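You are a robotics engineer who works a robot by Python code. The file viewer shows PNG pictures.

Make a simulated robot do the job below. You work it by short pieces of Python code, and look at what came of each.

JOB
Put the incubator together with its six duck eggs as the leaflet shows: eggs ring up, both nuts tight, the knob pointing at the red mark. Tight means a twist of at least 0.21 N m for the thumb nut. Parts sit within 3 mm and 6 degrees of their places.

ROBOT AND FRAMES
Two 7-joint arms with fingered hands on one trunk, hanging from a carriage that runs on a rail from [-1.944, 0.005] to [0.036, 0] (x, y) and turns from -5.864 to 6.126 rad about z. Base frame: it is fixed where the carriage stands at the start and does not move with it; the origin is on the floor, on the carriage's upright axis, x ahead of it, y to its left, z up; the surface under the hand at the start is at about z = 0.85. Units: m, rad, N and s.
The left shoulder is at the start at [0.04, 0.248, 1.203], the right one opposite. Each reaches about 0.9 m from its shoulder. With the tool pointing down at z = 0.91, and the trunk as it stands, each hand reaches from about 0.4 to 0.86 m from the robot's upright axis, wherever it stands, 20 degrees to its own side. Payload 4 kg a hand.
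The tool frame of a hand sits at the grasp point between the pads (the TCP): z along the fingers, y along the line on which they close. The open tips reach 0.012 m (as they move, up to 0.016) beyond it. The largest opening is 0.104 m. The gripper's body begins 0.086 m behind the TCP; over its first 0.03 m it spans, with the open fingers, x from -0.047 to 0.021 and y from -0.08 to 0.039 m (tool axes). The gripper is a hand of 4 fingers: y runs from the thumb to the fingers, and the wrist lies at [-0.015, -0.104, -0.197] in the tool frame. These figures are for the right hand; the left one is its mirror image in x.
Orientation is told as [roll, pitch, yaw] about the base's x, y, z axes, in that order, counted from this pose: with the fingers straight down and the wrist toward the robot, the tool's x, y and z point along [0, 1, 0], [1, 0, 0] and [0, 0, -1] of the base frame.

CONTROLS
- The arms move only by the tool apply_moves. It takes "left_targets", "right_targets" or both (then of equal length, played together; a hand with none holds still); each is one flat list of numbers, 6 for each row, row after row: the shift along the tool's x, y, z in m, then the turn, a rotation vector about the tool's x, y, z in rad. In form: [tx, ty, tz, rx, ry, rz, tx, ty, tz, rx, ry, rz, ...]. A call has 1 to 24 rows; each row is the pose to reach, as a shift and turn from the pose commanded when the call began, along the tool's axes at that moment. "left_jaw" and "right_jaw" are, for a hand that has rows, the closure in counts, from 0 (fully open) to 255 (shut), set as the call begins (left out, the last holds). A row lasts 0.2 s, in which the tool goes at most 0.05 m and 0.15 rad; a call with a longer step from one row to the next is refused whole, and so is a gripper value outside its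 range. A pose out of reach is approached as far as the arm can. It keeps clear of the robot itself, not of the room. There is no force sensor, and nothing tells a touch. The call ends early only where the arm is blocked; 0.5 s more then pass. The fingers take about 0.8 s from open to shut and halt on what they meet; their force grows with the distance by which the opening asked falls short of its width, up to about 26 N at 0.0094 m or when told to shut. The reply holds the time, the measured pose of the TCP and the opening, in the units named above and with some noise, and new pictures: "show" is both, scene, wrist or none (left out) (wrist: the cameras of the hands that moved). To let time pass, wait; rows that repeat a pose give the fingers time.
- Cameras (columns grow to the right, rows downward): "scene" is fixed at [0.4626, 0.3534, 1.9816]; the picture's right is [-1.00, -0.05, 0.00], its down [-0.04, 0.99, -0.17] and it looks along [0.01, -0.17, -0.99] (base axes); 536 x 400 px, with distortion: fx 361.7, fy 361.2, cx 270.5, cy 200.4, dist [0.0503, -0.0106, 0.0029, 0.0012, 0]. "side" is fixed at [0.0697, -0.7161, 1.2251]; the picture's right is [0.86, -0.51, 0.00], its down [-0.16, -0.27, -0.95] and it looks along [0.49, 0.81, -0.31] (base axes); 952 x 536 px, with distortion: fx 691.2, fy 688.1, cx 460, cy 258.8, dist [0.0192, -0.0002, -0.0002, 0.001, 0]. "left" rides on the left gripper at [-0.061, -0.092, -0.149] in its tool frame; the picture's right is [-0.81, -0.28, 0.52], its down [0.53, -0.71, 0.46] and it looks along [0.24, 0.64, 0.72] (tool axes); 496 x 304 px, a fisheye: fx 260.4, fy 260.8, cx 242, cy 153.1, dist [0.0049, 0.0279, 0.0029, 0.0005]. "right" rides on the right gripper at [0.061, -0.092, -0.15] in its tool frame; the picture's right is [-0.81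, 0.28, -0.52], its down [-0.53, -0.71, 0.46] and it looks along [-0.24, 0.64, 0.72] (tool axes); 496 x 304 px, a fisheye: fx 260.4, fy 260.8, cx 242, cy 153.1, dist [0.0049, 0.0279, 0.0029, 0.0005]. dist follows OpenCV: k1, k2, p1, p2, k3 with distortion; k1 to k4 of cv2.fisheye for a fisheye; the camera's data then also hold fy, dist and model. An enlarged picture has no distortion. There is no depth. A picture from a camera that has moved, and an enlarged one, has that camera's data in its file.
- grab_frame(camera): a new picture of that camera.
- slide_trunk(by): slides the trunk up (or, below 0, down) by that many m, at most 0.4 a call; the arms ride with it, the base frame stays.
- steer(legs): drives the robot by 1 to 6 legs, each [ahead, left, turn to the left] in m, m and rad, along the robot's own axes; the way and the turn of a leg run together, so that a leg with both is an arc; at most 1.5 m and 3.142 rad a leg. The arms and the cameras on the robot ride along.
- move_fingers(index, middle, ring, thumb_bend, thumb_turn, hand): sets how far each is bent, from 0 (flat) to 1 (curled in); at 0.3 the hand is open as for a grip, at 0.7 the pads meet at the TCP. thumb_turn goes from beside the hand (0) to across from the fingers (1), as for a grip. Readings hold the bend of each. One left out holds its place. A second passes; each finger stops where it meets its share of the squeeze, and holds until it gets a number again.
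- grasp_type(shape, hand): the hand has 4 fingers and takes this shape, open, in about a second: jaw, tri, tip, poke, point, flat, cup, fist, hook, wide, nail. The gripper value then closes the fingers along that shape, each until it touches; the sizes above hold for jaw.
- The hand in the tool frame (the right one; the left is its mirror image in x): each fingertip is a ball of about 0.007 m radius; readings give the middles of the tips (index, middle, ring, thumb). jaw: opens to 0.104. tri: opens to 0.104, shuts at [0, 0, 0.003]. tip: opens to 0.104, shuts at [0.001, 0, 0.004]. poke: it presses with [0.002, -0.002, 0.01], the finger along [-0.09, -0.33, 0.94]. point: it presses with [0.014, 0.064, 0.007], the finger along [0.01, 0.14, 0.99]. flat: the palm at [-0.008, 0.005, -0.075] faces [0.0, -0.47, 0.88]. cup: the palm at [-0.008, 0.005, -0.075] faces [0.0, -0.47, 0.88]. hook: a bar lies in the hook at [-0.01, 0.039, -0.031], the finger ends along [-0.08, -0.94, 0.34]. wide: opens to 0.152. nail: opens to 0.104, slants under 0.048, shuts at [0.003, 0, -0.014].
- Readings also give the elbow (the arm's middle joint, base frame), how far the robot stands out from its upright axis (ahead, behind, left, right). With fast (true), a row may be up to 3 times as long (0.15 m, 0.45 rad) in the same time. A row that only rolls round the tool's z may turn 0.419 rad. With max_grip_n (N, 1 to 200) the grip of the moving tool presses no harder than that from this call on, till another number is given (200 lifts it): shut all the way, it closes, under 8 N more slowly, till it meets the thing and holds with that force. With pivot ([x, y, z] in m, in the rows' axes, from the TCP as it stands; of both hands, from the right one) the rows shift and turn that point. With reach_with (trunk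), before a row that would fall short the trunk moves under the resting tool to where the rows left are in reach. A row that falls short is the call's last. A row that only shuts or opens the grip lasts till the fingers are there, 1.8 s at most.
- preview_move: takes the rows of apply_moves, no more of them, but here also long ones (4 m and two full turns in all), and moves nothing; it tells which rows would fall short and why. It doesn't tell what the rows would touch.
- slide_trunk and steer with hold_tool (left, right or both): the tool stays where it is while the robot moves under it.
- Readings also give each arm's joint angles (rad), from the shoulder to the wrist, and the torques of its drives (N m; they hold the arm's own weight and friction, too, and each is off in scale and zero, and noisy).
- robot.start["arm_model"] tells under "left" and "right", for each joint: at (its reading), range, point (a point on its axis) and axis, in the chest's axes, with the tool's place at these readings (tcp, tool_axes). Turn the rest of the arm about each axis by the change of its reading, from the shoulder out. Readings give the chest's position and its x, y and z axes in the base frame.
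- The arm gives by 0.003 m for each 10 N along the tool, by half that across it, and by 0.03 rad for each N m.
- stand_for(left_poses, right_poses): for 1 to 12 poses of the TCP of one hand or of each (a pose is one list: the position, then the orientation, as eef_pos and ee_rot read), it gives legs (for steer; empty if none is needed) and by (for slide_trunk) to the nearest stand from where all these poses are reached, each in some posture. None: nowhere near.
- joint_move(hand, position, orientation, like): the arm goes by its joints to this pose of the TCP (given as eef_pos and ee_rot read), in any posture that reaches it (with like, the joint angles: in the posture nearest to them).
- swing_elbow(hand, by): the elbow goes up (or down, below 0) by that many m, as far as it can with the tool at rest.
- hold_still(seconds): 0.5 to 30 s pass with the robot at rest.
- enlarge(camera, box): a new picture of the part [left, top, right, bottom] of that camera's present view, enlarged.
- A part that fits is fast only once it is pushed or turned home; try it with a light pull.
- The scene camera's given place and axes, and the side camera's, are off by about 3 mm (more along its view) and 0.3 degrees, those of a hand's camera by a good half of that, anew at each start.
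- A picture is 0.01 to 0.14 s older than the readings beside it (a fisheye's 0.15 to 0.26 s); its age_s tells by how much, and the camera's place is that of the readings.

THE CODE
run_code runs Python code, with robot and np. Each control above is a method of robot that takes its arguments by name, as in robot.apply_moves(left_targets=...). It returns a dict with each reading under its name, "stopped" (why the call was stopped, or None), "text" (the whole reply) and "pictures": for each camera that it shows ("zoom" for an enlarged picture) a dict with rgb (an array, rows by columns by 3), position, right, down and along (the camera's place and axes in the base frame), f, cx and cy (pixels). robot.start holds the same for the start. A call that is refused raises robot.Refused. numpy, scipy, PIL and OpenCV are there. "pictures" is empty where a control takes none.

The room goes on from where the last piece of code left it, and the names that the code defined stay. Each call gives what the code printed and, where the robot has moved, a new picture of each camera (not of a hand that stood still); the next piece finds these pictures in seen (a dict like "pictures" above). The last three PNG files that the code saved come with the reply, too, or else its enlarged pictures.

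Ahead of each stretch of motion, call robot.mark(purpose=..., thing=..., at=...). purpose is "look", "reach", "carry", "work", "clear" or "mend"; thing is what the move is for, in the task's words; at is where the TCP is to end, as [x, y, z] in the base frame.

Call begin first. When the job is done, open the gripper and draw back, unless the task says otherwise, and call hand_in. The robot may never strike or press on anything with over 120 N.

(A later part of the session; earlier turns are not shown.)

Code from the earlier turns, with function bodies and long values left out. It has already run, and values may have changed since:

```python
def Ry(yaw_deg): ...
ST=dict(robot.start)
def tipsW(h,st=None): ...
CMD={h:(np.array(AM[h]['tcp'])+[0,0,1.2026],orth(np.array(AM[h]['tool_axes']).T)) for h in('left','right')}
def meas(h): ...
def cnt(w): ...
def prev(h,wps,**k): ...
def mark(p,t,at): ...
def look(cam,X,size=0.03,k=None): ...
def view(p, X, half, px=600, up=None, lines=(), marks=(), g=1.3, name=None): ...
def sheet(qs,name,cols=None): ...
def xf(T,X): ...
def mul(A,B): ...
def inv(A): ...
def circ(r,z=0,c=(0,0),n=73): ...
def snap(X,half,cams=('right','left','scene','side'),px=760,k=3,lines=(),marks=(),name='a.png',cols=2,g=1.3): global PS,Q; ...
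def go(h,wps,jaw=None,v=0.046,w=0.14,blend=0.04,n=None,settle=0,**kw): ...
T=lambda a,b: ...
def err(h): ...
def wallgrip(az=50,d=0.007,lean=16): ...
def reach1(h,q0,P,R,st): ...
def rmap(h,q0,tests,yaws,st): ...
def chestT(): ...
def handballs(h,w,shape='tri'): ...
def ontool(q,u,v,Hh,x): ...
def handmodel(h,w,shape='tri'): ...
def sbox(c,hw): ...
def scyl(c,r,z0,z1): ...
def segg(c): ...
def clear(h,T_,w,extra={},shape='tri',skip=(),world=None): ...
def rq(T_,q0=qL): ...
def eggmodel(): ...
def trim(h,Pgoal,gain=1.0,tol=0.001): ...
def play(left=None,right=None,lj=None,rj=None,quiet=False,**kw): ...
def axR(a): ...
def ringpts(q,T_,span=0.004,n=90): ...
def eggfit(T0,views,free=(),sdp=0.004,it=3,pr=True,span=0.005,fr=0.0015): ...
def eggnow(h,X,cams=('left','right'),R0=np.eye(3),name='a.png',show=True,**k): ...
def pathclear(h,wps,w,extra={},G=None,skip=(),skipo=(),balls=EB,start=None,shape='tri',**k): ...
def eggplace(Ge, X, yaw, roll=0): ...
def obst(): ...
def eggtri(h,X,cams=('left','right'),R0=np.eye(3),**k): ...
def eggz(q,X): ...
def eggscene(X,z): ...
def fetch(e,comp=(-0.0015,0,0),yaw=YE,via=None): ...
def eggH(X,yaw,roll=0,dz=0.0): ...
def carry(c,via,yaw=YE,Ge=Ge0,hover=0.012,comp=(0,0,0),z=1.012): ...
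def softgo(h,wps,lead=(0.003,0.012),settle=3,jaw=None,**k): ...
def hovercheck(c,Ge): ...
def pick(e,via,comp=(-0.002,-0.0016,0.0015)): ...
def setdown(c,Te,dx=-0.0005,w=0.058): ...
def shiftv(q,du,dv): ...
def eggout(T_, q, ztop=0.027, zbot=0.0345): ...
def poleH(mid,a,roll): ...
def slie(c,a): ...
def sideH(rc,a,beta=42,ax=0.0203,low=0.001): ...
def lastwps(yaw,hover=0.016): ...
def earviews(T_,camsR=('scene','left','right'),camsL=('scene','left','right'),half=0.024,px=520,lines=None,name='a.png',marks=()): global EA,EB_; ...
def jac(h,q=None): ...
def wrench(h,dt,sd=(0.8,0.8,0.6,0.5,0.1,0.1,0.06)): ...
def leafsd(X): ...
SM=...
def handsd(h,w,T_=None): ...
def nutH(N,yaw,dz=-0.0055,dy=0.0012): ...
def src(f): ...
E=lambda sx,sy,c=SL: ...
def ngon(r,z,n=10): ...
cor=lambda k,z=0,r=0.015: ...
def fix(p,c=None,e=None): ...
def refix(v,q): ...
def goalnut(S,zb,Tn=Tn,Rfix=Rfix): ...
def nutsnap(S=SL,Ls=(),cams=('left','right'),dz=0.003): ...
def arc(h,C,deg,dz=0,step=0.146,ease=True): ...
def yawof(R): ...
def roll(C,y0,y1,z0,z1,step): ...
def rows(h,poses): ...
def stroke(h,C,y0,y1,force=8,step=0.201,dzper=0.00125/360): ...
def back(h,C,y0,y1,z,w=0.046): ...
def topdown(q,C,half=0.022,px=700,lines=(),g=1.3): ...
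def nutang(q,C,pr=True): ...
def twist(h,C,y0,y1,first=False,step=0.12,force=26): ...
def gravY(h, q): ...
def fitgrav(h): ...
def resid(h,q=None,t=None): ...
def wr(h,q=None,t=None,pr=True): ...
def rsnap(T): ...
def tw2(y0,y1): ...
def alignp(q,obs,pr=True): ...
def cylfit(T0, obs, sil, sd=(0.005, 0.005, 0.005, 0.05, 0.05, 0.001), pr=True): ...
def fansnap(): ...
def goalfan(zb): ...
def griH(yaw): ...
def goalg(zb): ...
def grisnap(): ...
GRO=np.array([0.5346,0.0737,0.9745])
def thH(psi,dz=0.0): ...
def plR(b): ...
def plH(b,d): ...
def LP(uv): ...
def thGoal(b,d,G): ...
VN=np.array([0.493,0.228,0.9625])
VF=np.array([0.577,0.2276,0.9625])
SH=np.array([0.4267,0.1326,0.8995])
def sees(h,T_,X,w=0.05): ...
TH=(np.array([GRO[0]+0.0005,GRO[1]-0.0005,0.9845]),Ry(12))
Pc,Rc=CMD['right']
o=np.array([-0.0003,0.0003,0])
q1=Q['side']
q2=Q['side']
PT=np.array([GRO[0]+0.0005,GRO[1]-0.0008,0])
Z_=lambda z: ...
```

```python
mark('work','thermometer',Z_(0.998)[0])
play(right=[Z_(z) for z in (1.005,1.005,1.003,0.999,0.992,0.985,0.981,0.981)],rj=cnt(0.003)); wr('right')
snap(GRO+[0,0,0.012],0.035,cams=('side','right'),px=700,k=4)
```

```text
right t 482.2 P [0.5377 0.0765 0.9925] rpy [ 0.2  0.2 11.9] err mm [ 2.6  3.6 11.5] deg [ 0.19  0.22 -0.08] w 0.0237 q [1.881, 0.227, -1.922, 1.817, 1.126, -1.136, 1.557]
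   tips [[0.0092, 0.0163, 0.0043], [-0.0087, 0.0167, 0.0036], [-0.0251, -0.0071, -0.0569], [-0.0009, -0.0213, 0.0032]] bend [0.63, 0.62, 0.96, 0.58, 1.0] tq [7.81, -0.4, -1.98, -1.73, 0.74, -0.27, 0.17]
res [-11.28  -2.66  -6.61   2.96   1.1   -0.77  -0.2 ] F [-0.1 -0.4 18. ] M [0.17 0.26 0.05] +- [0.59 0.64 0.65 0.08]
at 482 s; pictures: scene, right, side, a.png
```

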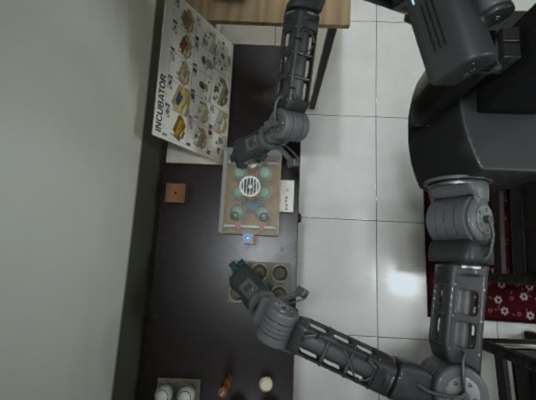

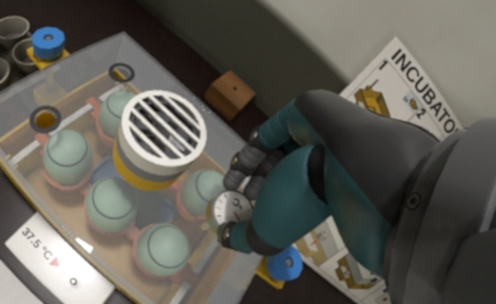

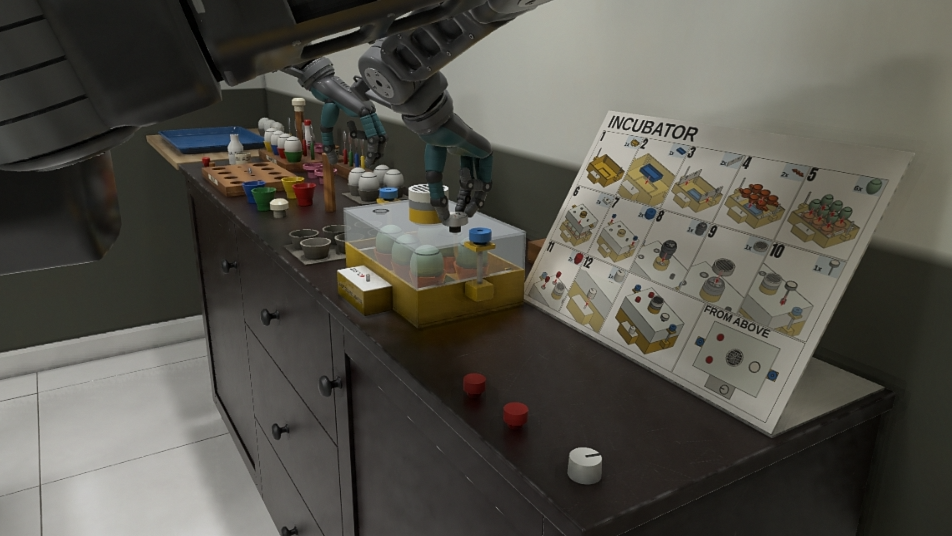

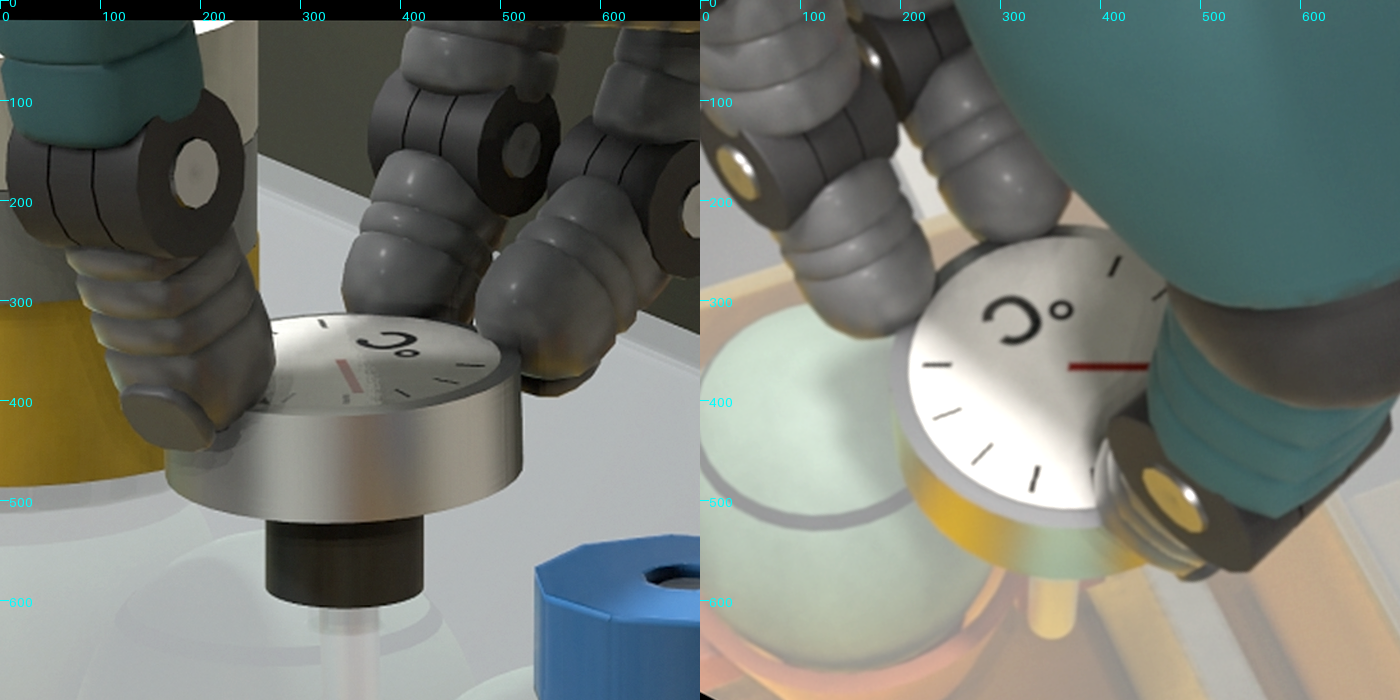

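```python
mark('clear','thermometer',Z_(1.003)[0])
play(right=[Z_(1.002)],quiet=True)
P1=np.array([0.4241,-0.155,0.869]); P2=np.array([0.4267,-0.2278,0.869]); KN=np.array([0.4351,-0.3226,0.866])
qs=[view(look('side',X-[0,0,0.009],0.03),X-[0,0,0.009],0.022,600,lines=[circ(0.012,X[2],X[:2])]) for X in (P1,P2,KN)]
qs+=[view(look('left',X,0.03,5),X,0.025,600,lines=[circ(0.00875,X[2],X[:2])]) for X in (VN,VF)]
qs+=[view(look('scene',SH+[0,0.01,-0.005],0.04),SH+[0,0.01,-0.005],0.03,600,marks=[SH])]
sheet(qs,'a.png',3)
```

```text
at 483 s; pictures: scene, right, side, a.png
```

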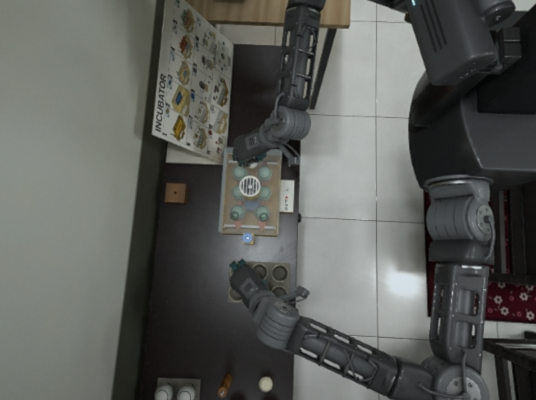

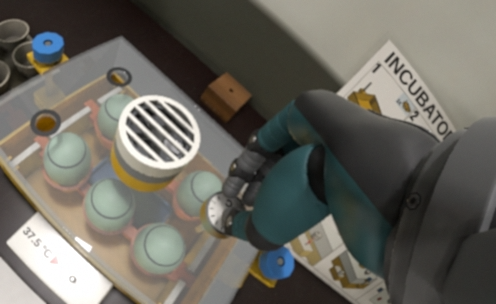

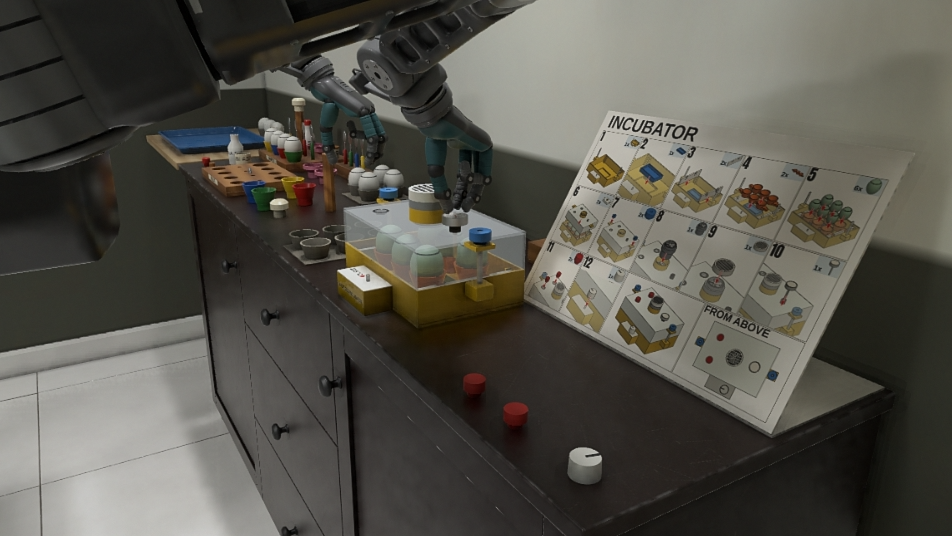

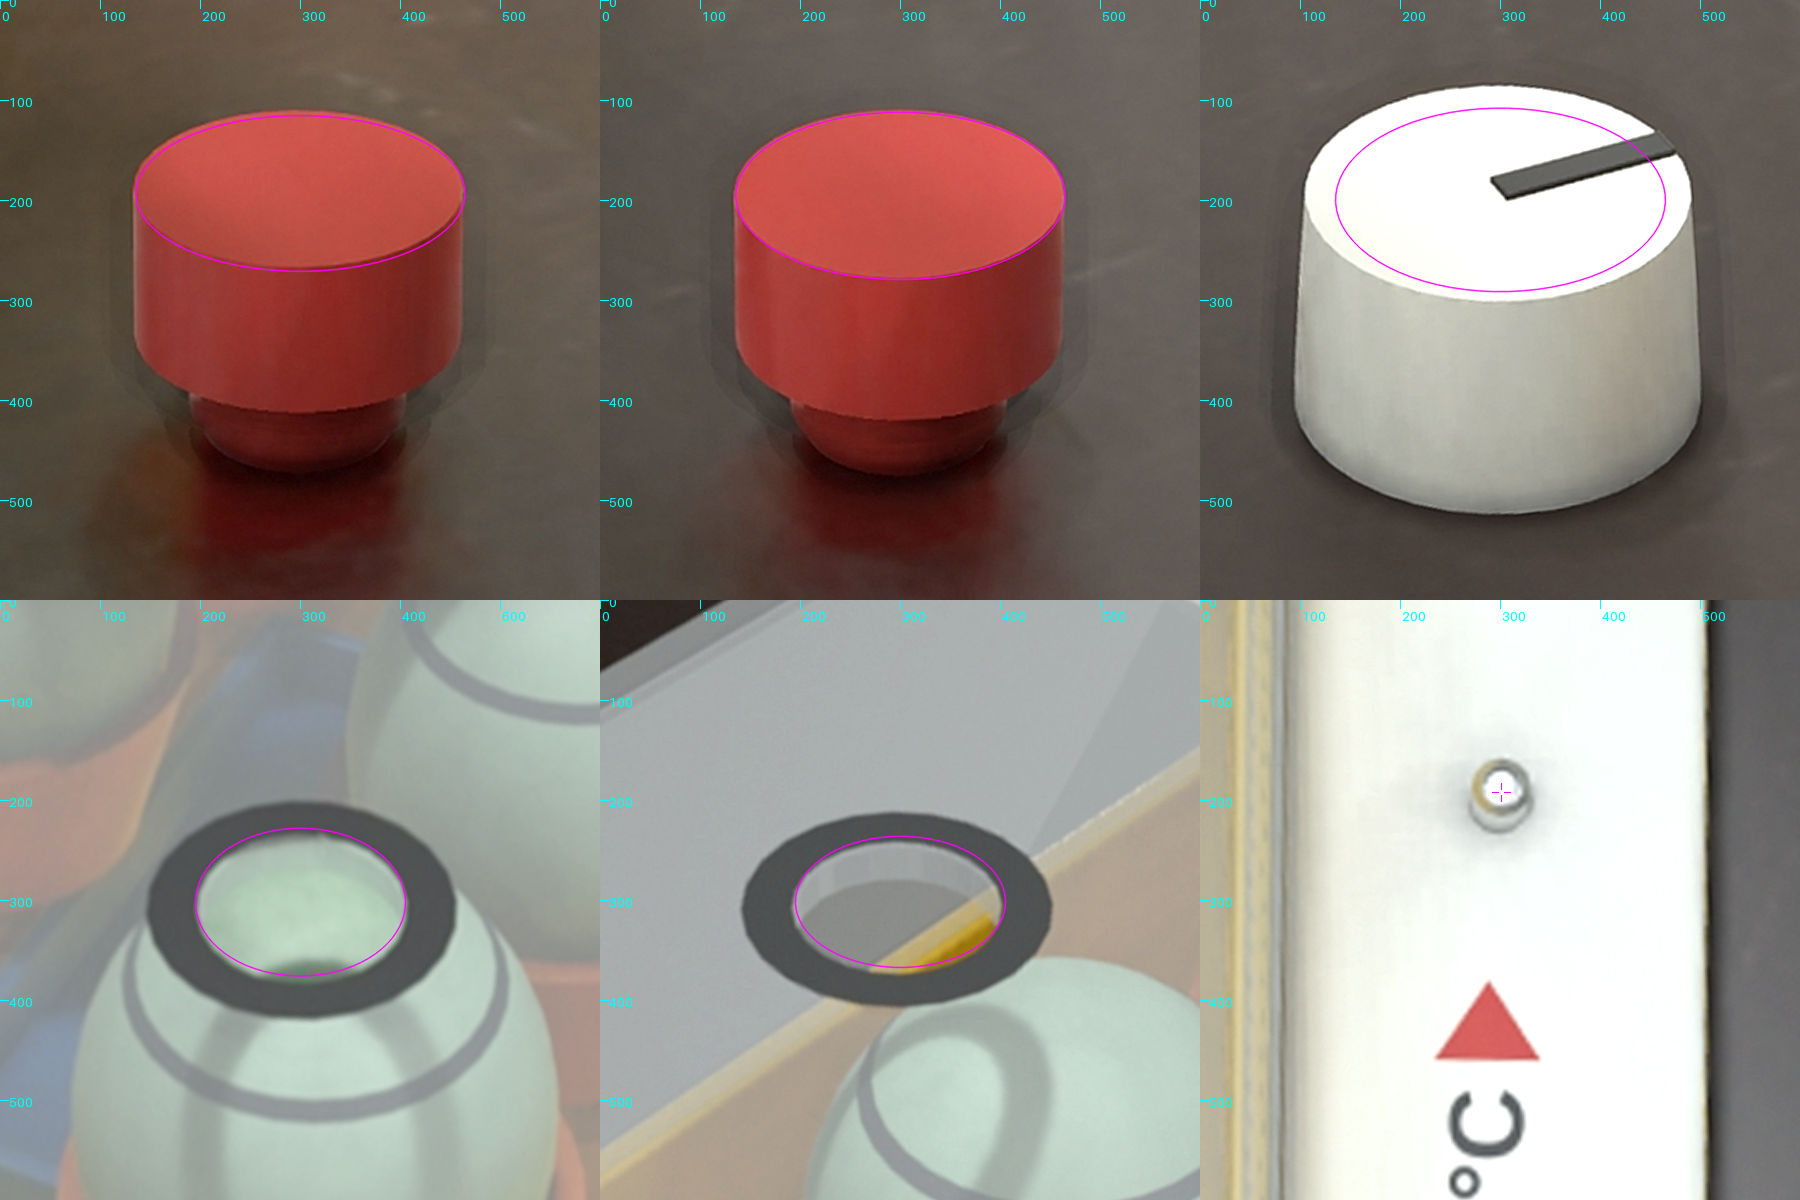

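```python
for V,n in ((VF,'far'),(VN,'near')):
    for yaw in (0,15,25,35,45,60):
        T_=(V+[0,0,0.0143],Ry(yaw)); print(n,yaw,clear('right',T_,0.014,{'L':handsd('left',0.05)},skip=('lid',)),clear('right',T_,0.036,skip=('lid',)),sees('right',T_,V,0.014)[2:],'Lcam occl',round(1000*handsd('right',0.014,T_)(np.array([V+(Q['left']['position'] if 'left' in Q else qs[3]['position']-V)*t for t in np.linspace(0.02,0.9,60)]) if False else np.array([V+(qs[3]['position']-V)*t for t in np.linspace(0.02,0.9,60)])).min()))
G1h=(np.array([P1[0],P1[1],0.8712]),Ry(20))
wps=[(CMD['right'][0]+[0,-0.003,0.025],Rc),(np.array([0.47,-0.07,1.02]),Ry(17)),(G1h[0]+[0,0,0.05],G1h[1]),G1h]
pathclear('right',wps,0.04,extra={k:v for k,v in SM.items()},blend=0.025); prev('right',wps,blend=0.025)
```

```text
far 0 (32.4, 'fan') (32.4, 'fan') ('occ', 0, 'L', np.float64(0.2), 'az', -33, 'el', -55) Lcam occl 3
far 15 (27.4, 'fan') (25.7, 'fan') ('occ', 0, 'L', np.float64(0.2), 'az', -18, 'el', -55) Lcam occl 5
far 25 (22.8, 'fan') (20.3, 'fan') ('occ', 0, 'L', np.float64(0.2), 'az', -8, 'el', -55) Lcam occl 7
far 35 (19.0, 'fan') (15.8, 'fan') ('occ', 0, 'L', np.float64(0.2), 'az', 1, 'el', -55) Lcam occl 8
far 45 (16.4, 'fan') (12.7, 'fan') ('occ', 0, 'L', np.float64(0.2), 'az', 11, 'el', -55) Lcam occl 6
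far 60 (14.6, 'fan') (10.5, 'fan') ('occ', 0, 'L', np.float64(0.2), 'az', 26, 'el', -55) Lcam occl 3
near 0 (11.9, 'fan') (11.9, 'fan') ('occ', 0, 'L', np.float64(0.2), 'az', -33, 'el', -55) Lcam occl 5
near 15 (18.2, 'fan') (18.2, 'fan') ('occ', 0, 'L', np.float64(0.2), 'az', -18, 'el', -55) Lcam occl 7
near 25 (22.7, 'fan') (21.0, 'studL') ('occ', 0, 'L', np.float64(0.2), 'az', -8, 'el', -55) Lcam occl 6
near 35 (25.1, 'fan') (19.3, 'studL') ('occ', 0, 'L', np.float64(0.2), 'az', 1, 'el', -55) Lcam occl 4
near 45 (25.9, 'studL') (19.2, 'studL') ('occ', 0, 'L', np.float64(0.2), 'az', 11, 'el', -55) Lcam occl 2
near 60 (26.7, 'studL') (20.0, 'studL') ('occ', 0, 'L', np.float64(0.2), 'az', 26, 'el', -55) Lcam occl -1
clear hand (7.0, 'plug1', 36) load None of 37
10 every row is in reach
right fingertips at the last pose, as now bent (base frame): [[0.429, -0.144, 0.867], [0.436, -0.158, 0.867], [0.425, -0.18, 0.927], [0.41, -0.159, 0.868]]
at 483 s; pictures: scene, side
```

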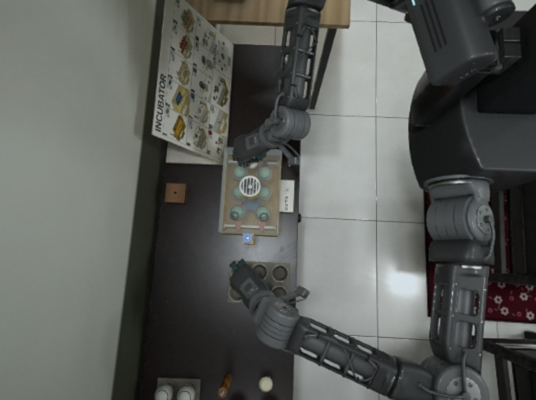

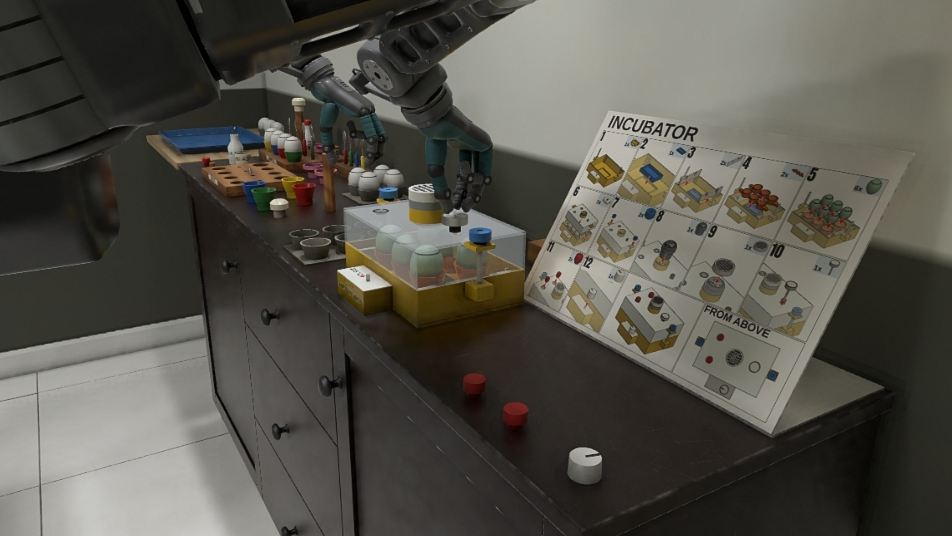

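```python
R25=Ry(25)
G1h=(np.array([P1[0],P1[1],0.8715])-0.001*R25[:,1],R25)
wps=[(CMD['right'][0]+[0,-0.003,0.025],Rc),(np.array([0.47,-0.07,1.02]),Ry(20)),(G1h[0]+[0,0,0.05],R25),G1h]
mark('reach','first plug',G1h[0])
go('right',wps,jaw=cnt(0.038),blend=0.025,settle=2)
PM=[circ(0.012,0),circ(0.012,-0.012),circ(0.008,-0.016),circ(0.006,-0.019)]
snap(P1-[0,0,0.004],0.035,cams=('right','side','scene'),px=600,k=5,lines=[l+P1 for l in PM],marks=tipsW('right'),cols=3)
qT=view(look('left',GRO,0.05),GRO,0.04,600) if False else None
```

```text
right t 485.9 P [ 0.4209 -0.1557  0.8721] rpy [-0.2  0.2 24.8] err mm [-2.3 -0.3  0.6] deg [-0.28  0.06 -0.25] w 0.0365 q [1.648, 1.101, -2.157, 2.424, 0.524, -0.923, 1.285]
   tips [[0.0082, 0.0266, 0.0035], [-0.0083, 0.0256, 0.0039], [-0.0259, -0.0075, -0.0558], [0.0005, -0.0271, 0.0033]] bend [0.55, 0.55, 0.95, 0.56, 1.0] tq [10.93, -0.16, 2.76, 2.63, -0.35, 0.56, 0.24]
at 486 s; pictures: scene, right, side, a.png
```

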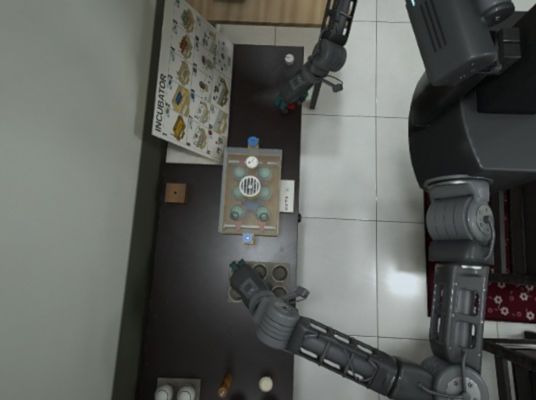

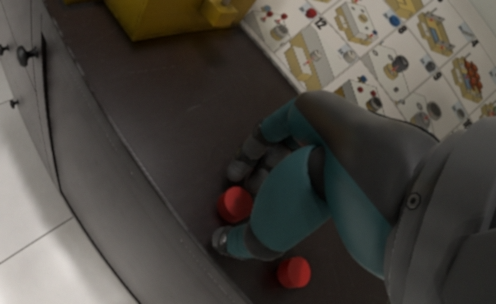

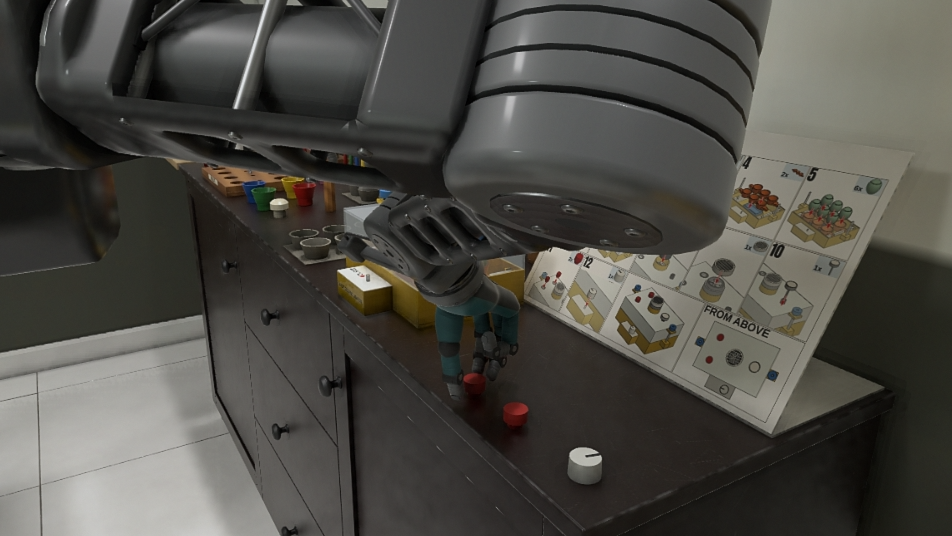

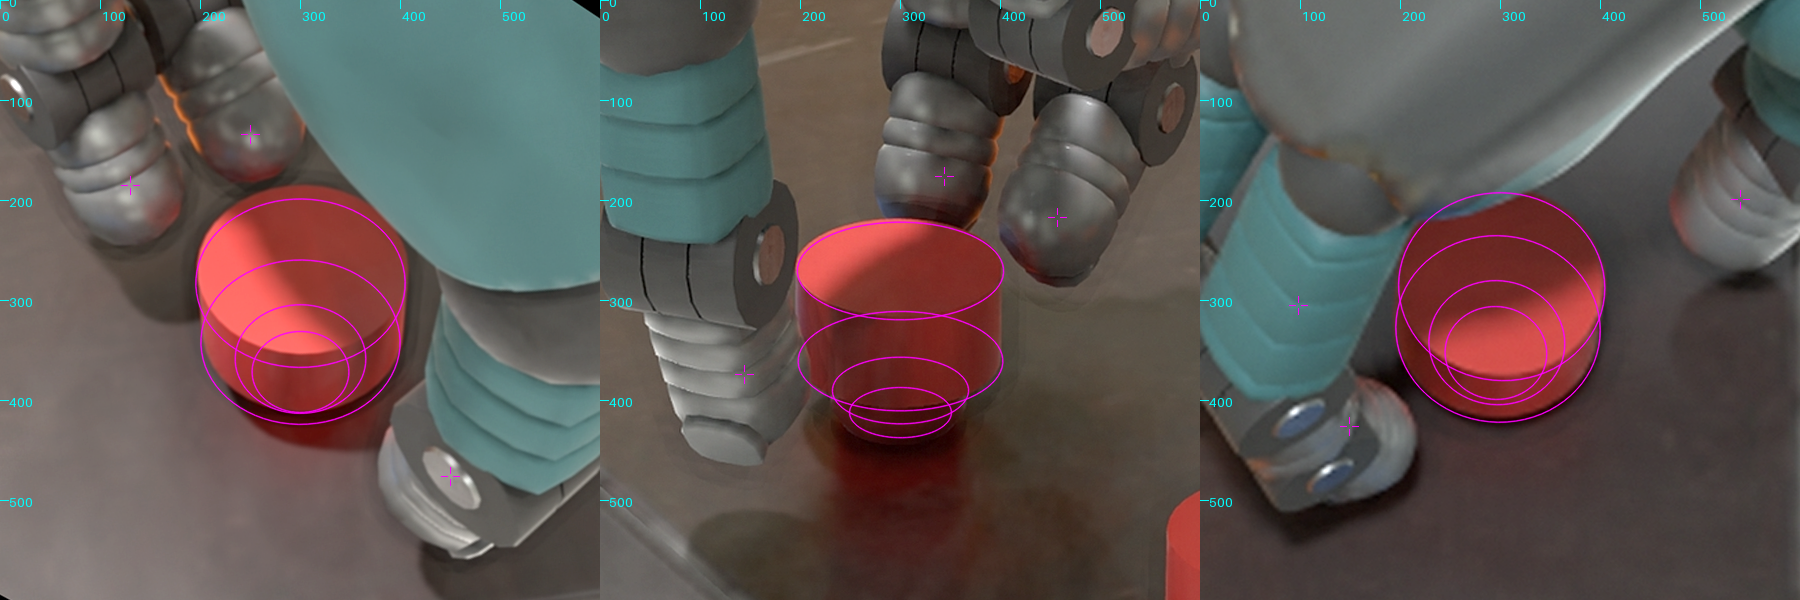

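```python
Pc,Rc=CMD['right']; N_=(Pc+[0.0022,0.0003,0],Rc)
play(right=[N_,N_,N_,N_],rj=cnt(0.002),max_grip_n=14); wr('right')
snap(P1-[0,0,0.004],0.035,cams=('right','side','scene'),px=600,k=5,lines=[l+P1 for l in PM],marks=tipsW('right'),cols=3)
```

```text
right t 487.2 P [ 0.424  -0.1566  0.8714] rpy [-0.2  0.2 24.8] err mm [-1.4 -1.5 -0.1] deg [-0.28  0.06 -0.25] w 0.0179 q [1.649, 1.098, -2.155, 2.416, 0.529, -0.918, 1.281]
   tips [[0.0088, 0.0166, 0.0039], [-0.0093, 0.0166, 0.0043], [-0.0253, -0.0073, -0.0583], [0.0, -0.0151, 0.0029]] bend [0.63, 0.63, 0.97, 0.64, 1.0] tq [11.34, -0.3, 3.03, 2.54, -0.29, 0.44, 0.42]
res [ 0.06  0.21 -0.09 -0.55 -0.06 -0.23  0.04] F [-0.7  0.5  0.6] M [0.01 0.01 0.09] +- [0.7  0.76 0.99 0.08]
at 487 s; pictures: scene, right, side, a.png
```

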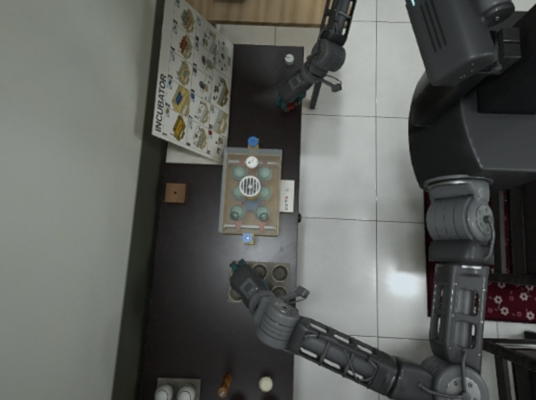

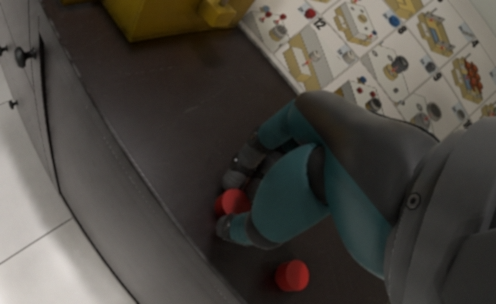

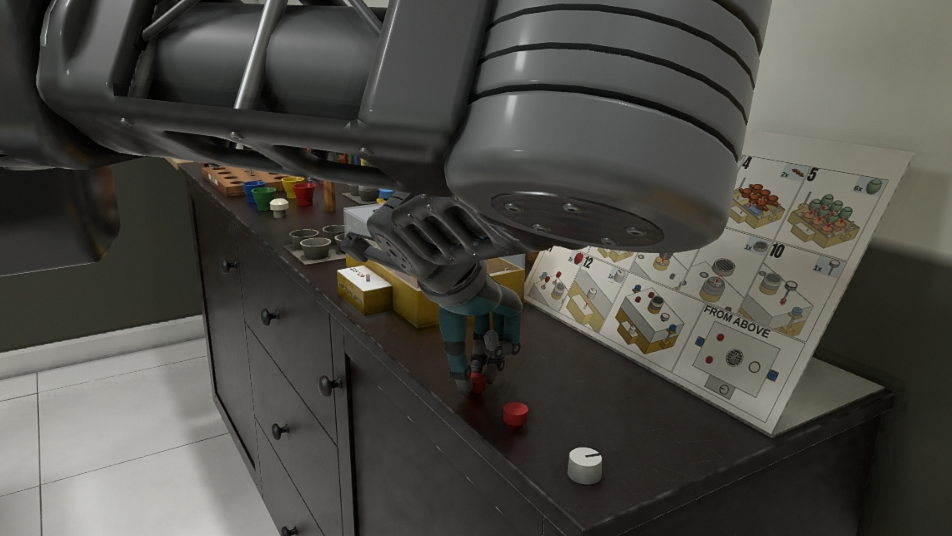

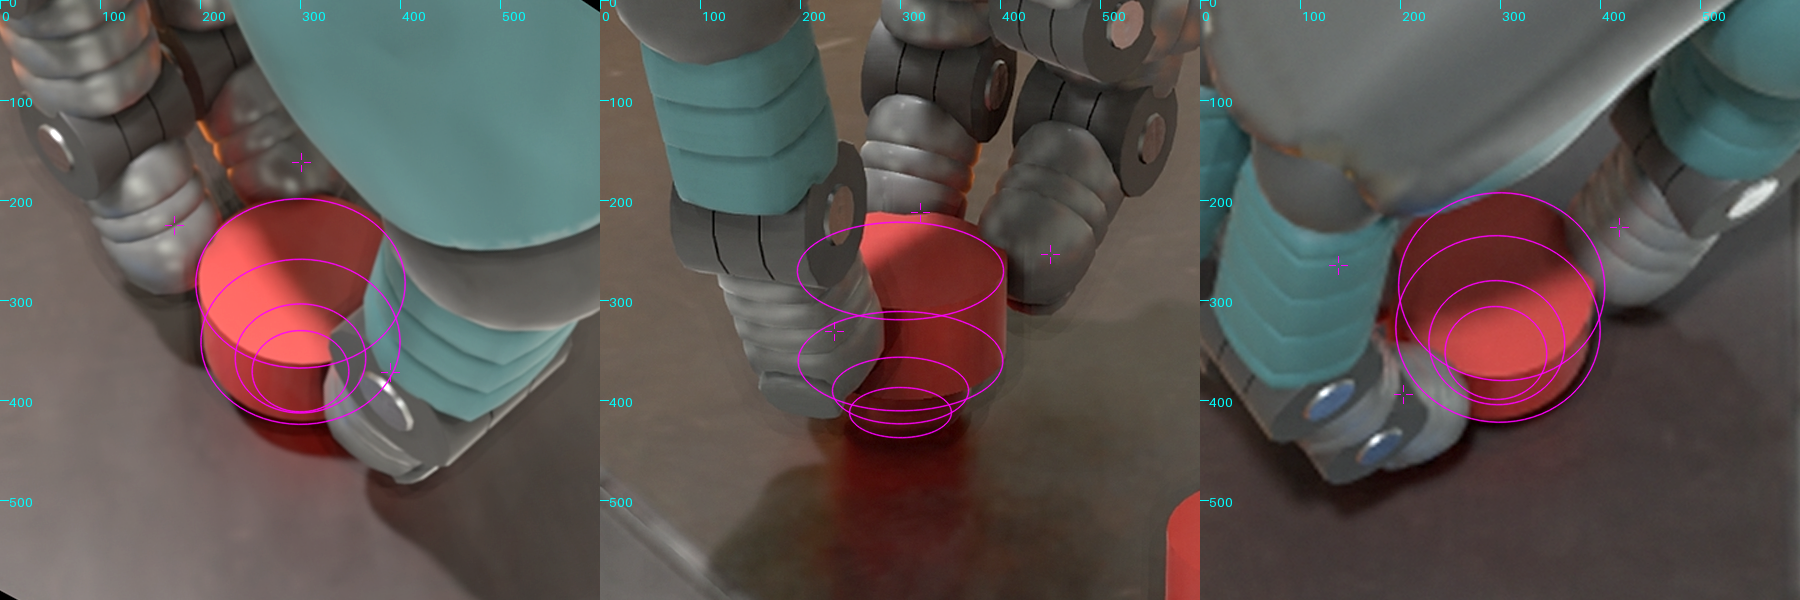

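```python
SM.pop('plug1',None)
Tm=meas('right'); GP=mul(inv(Tm),(P1+[0.0008,0,0.0004],np.eye(3))); print(GP[0]*1000)
PB=np.array([[0,0,-0.006,0.0135],[0,0,-0.012,0.008]])
def plugH(V,dz,R=R25,G=None):
    G=G or GP; return (V+[0,0,0.0123+dz]-R@G[0],R)
Pc,Rc=CMD['right']; Hv=plugH(VF,0.013)
wps=[(Pc+[0,0.003,0.06],Rc),(np.array([0.47,-0.04,1.045]),Rc),(np.array([0.575,0.19,1.065]),Rc),(Hv[0]+[0,0,0.04],Rc),Hv]
pathclear('right',wps,0.018,extra={**SM,'L':handsd('left',0.05)},G=GP,balls=PB,skip=('table',),skipo=('table',),blend=0.03); prev('right',wps+[plugH(VF,0)],blend=0.03)
mark('carry','first plug',plugH(VF,0)[0])
softgo('right',wps,lead=(0.003,0.012),settle=2,blend=0.03); wr('right')
Tn=mul(meas('right'),GP)
VL=lambda V:[circ(0.00875,V[2],V[:2]),circ(0.013,V[2],V[:2])]
snap(VF+[0,0,0.01],0.03,cams=('right','left','scene'),px=600,k=5,lines=[xf(Tn,l) for l in PM]+VL(VF),cols=3)
```

```text
[1.0842 1.4932 1.9912]
clear hand (15.2, 'lid', 57) load (5.3, 'lid', 57) of 58
14 every row is in reach
right fingertips at the last pose, as now bent (base frame): [[0.587, 0.241, 0.972], [0.594, 0.225, 0.972], [0.58, 0.201, 1.034], [0.563, 0.22, 0.973]]
right t 491.0 P [0.5731 0.2254 0.9885] rpy [-0.2 -0.1 24.6] err mm [-3.  -0.6 -1.3] deg [-0.13 -0.12 -0.36] w 0.0162 q [1.543, -0.147, -1.609, 1.232, 0.995, -1.18, 1.075]
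   tips [[0.0074, 0.0151, 0.0041], [-0.0093, 0.0166, 0.0043], [-0.0261, -0.0045, -0.0662], [-0.0008, -0.0144, 0.0031]] bend [0.64, 0.63, 1.0, 0.64, 1.0] tq [19.84, -0.06, 4.32, -0.1, -0.26, 0.6, 0.44]
res [ 0.7   0.41 -0.27  0.37  0.01 -0.2   0.06] F [ 0.7  1.  -0.4] M [-0.    0.05  0.11] +- [0.59 0.67 0.61 0.08]
at 491 s; pictures: scene, right, side, a.png
```

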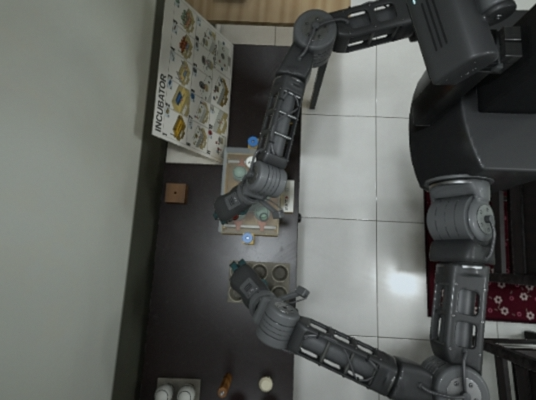

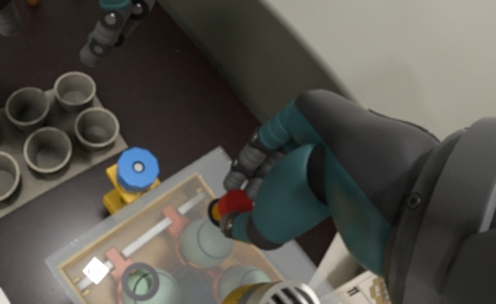

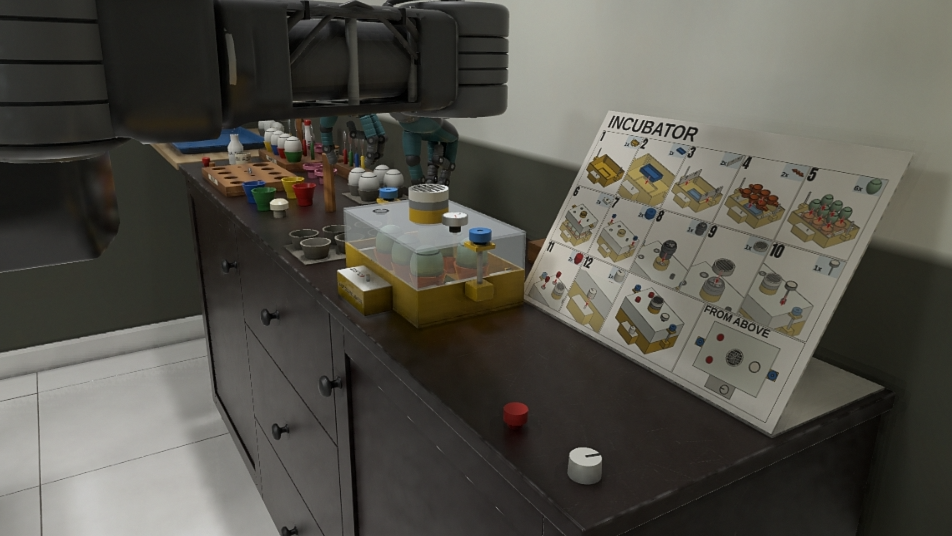

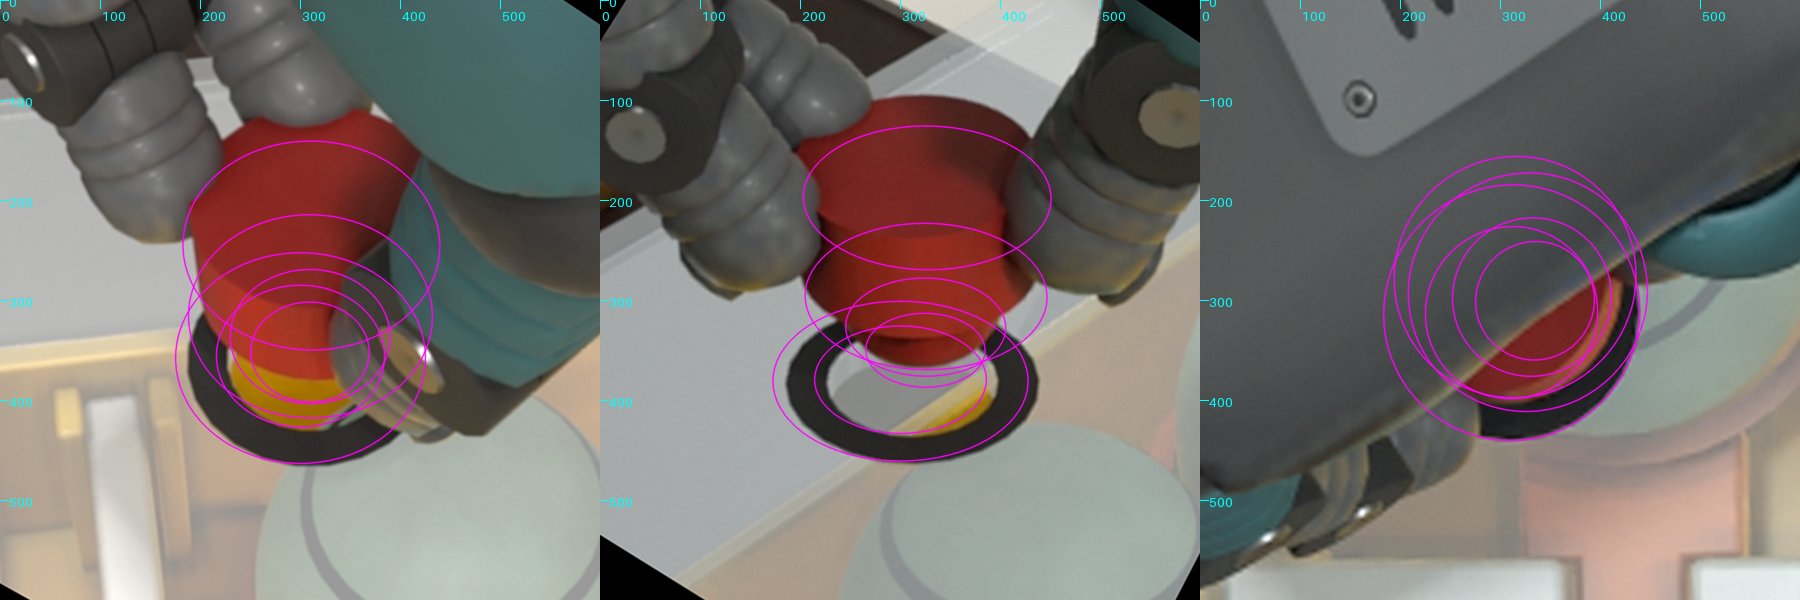

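```python
snap(VF+[0,0,0.012],0.024,cams=('right','left'),px=900,k=6,cols=2)
qR,qL=Q['right'],Q['left']
```

```text
at 491 s; pictures: a.png
```

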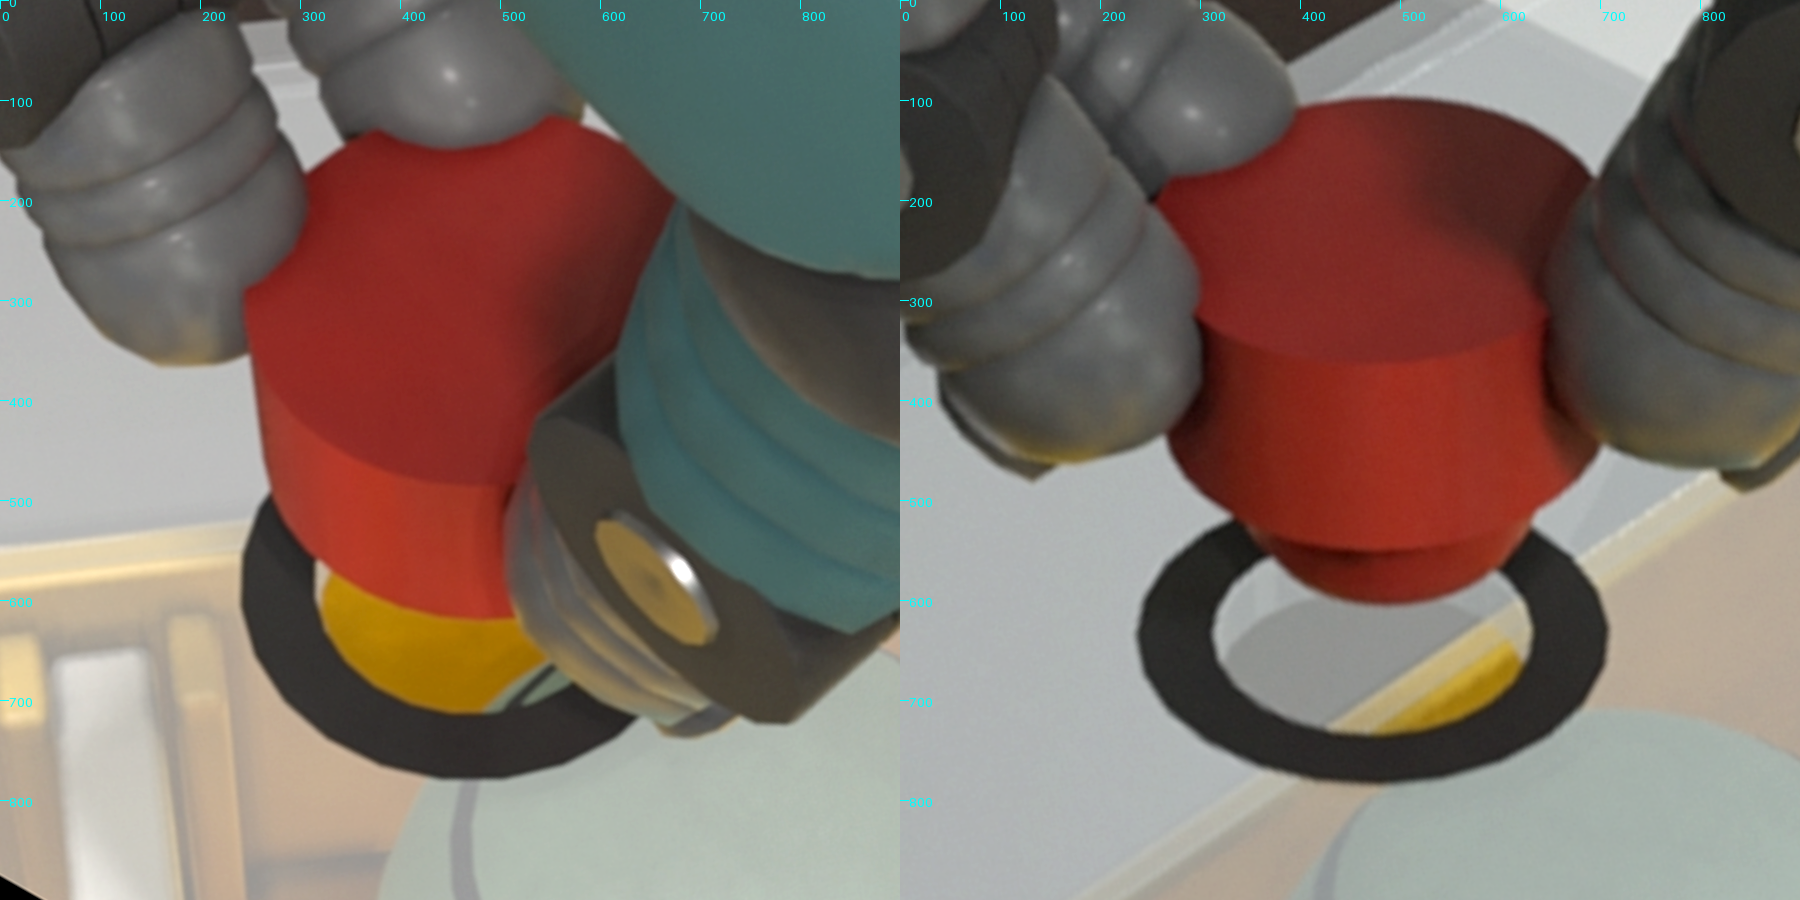

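```python
ro=circ(0.013,0.9628,VF[:2]); ri=circ(0.00875,0.9628,VF[:2])
aR=alignp(qR,[((241,585),ro),((470,779),ro),((315,575),ri),((470,712),ri),((300,712),ro),((620,728),ro)])
aL=alignp(qL,[((237,635),ro),((709,633),ro),((473,784),ro),((313,632),ri),((633,632),ri),((473,735),ri)])
Tp=cylfit(Tn,[(aR,(245,300),PM[0]),(aR,(330,447),PM[0]),(aR,(480,485),PM[0]),(aR,(580,125),PM[0]),(aR,(340,150),PM[0]),(aR,(480,618),PM[1]),(aR,(330,565),PM[1]),
 (aL,(490,96),PM[0]),(aL,(680,165),PM[0]),(aL,(470,362),PM[0]),(aL,(310,320),PM[0]),(aL,(630,325),PM[0]),(aL,(480,550),PM[1]),(aL,(290,475),PM[1]),(aL,(680,475),PM[1]),(aL,(490,604),PM[3])],[(aR,(260,430),0.012)],sd=(.005,.005,.005,.08,.08,.1))
print('bottom rel',(xf(Tp,np.array([0,0,-0.019]))-VF)*1000,'top rel',(Tp[0]-VF)*1000, 'in tool',mul(inv(meas('right')),Tp)[0]*1000)
sheet([view(a,VF+[0,0,0.012],0.024,700,lines=[xf(Tp,l) for l in PM]+[ro,ri]) for a in (aR,aL)],'a.png')
```

```text
right shift px [21.8  6.2] res [-1.8  1.5  0.4  2.4 -1.3 -3.8]
left shift px [23.1 10.1] res [-2.4 -2.3 -1.4 -0.3 -0.4  1.1]
fit [0.577  0.2269 0.9892] axis [0.0291 0.0136 0.9995] res [ 0.2  0.8  0.2 -0.3 -0.2 -0.3 -0.5  0.8 -0.5 -0.  -0.3 -0.4 -0.3 -0.9 -1.   2.  -0.2]
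bottom rel [-0.5868 -0.944   7.7422] top rel [-0.0343 -0.6854 26.7324] in tool [-0.237   4.1459 -0.7276]
at 491 s; pictures: a.png
```

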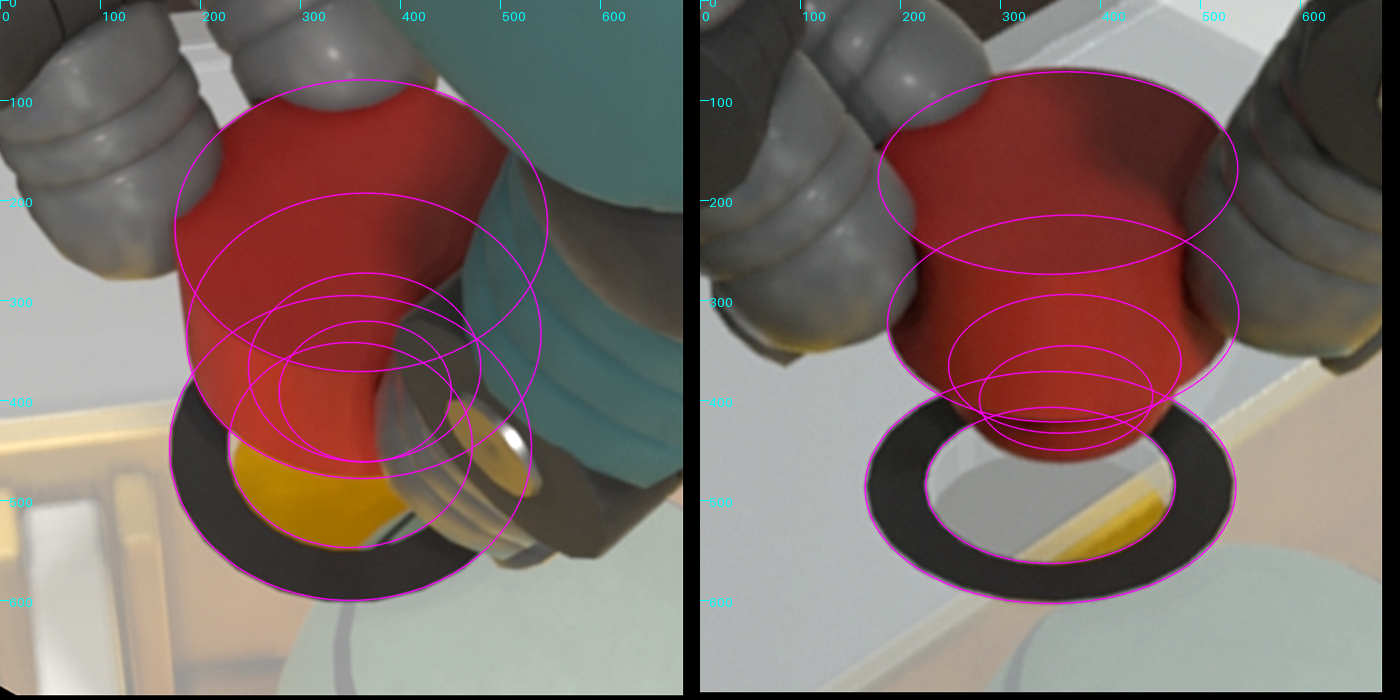

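```python
Pc,Rc=CMD['right']; o=np.array([0.0002,0.0003,0])
play(right=[(Pc+o+[0,0,-z],Rc) for z in (0.004,0.008,0.011,0.0135,0.0135)]); wr('right')
snap(VF+[0,0,0.008],0.024,cams=('right','left'),px=700,k=6,cols=2)
```

```text
right t 492.0 P [0.5741 0.2261 0.9773] rpy [-0.2 -0.1 24.6] err mm [-2.2 -0.2  1. ] deg [-0.13 -0.12 -0.36] w 0.0162 q [1.524, -0.152, -1.62, 1.222, 0.979, -1.164, 1.08]
   tips [[0.0074, 0.0151, 0.0041], [-0.0093, 0.0166, 0.0043], [-0.0261, -0.0045, -0.0662], [-0.0008, -0.0144, 0.0031]] bend [0.64, 0.63, 1.0, 0.64, 1.0] tq [19.32, 0.44, 4.52, -0.03, -0.23, 0.5, 0.36]
res [ 0.22  1.07 -0.04  0.28  0.04 -0.3  -0.01] F [ 0.8  2.  -0.9] M [-0.04 -0.    0.02] +- [0.59 0.68 0.62 0.08]
at 492 s; pictures: scene, right, side, a.png
```

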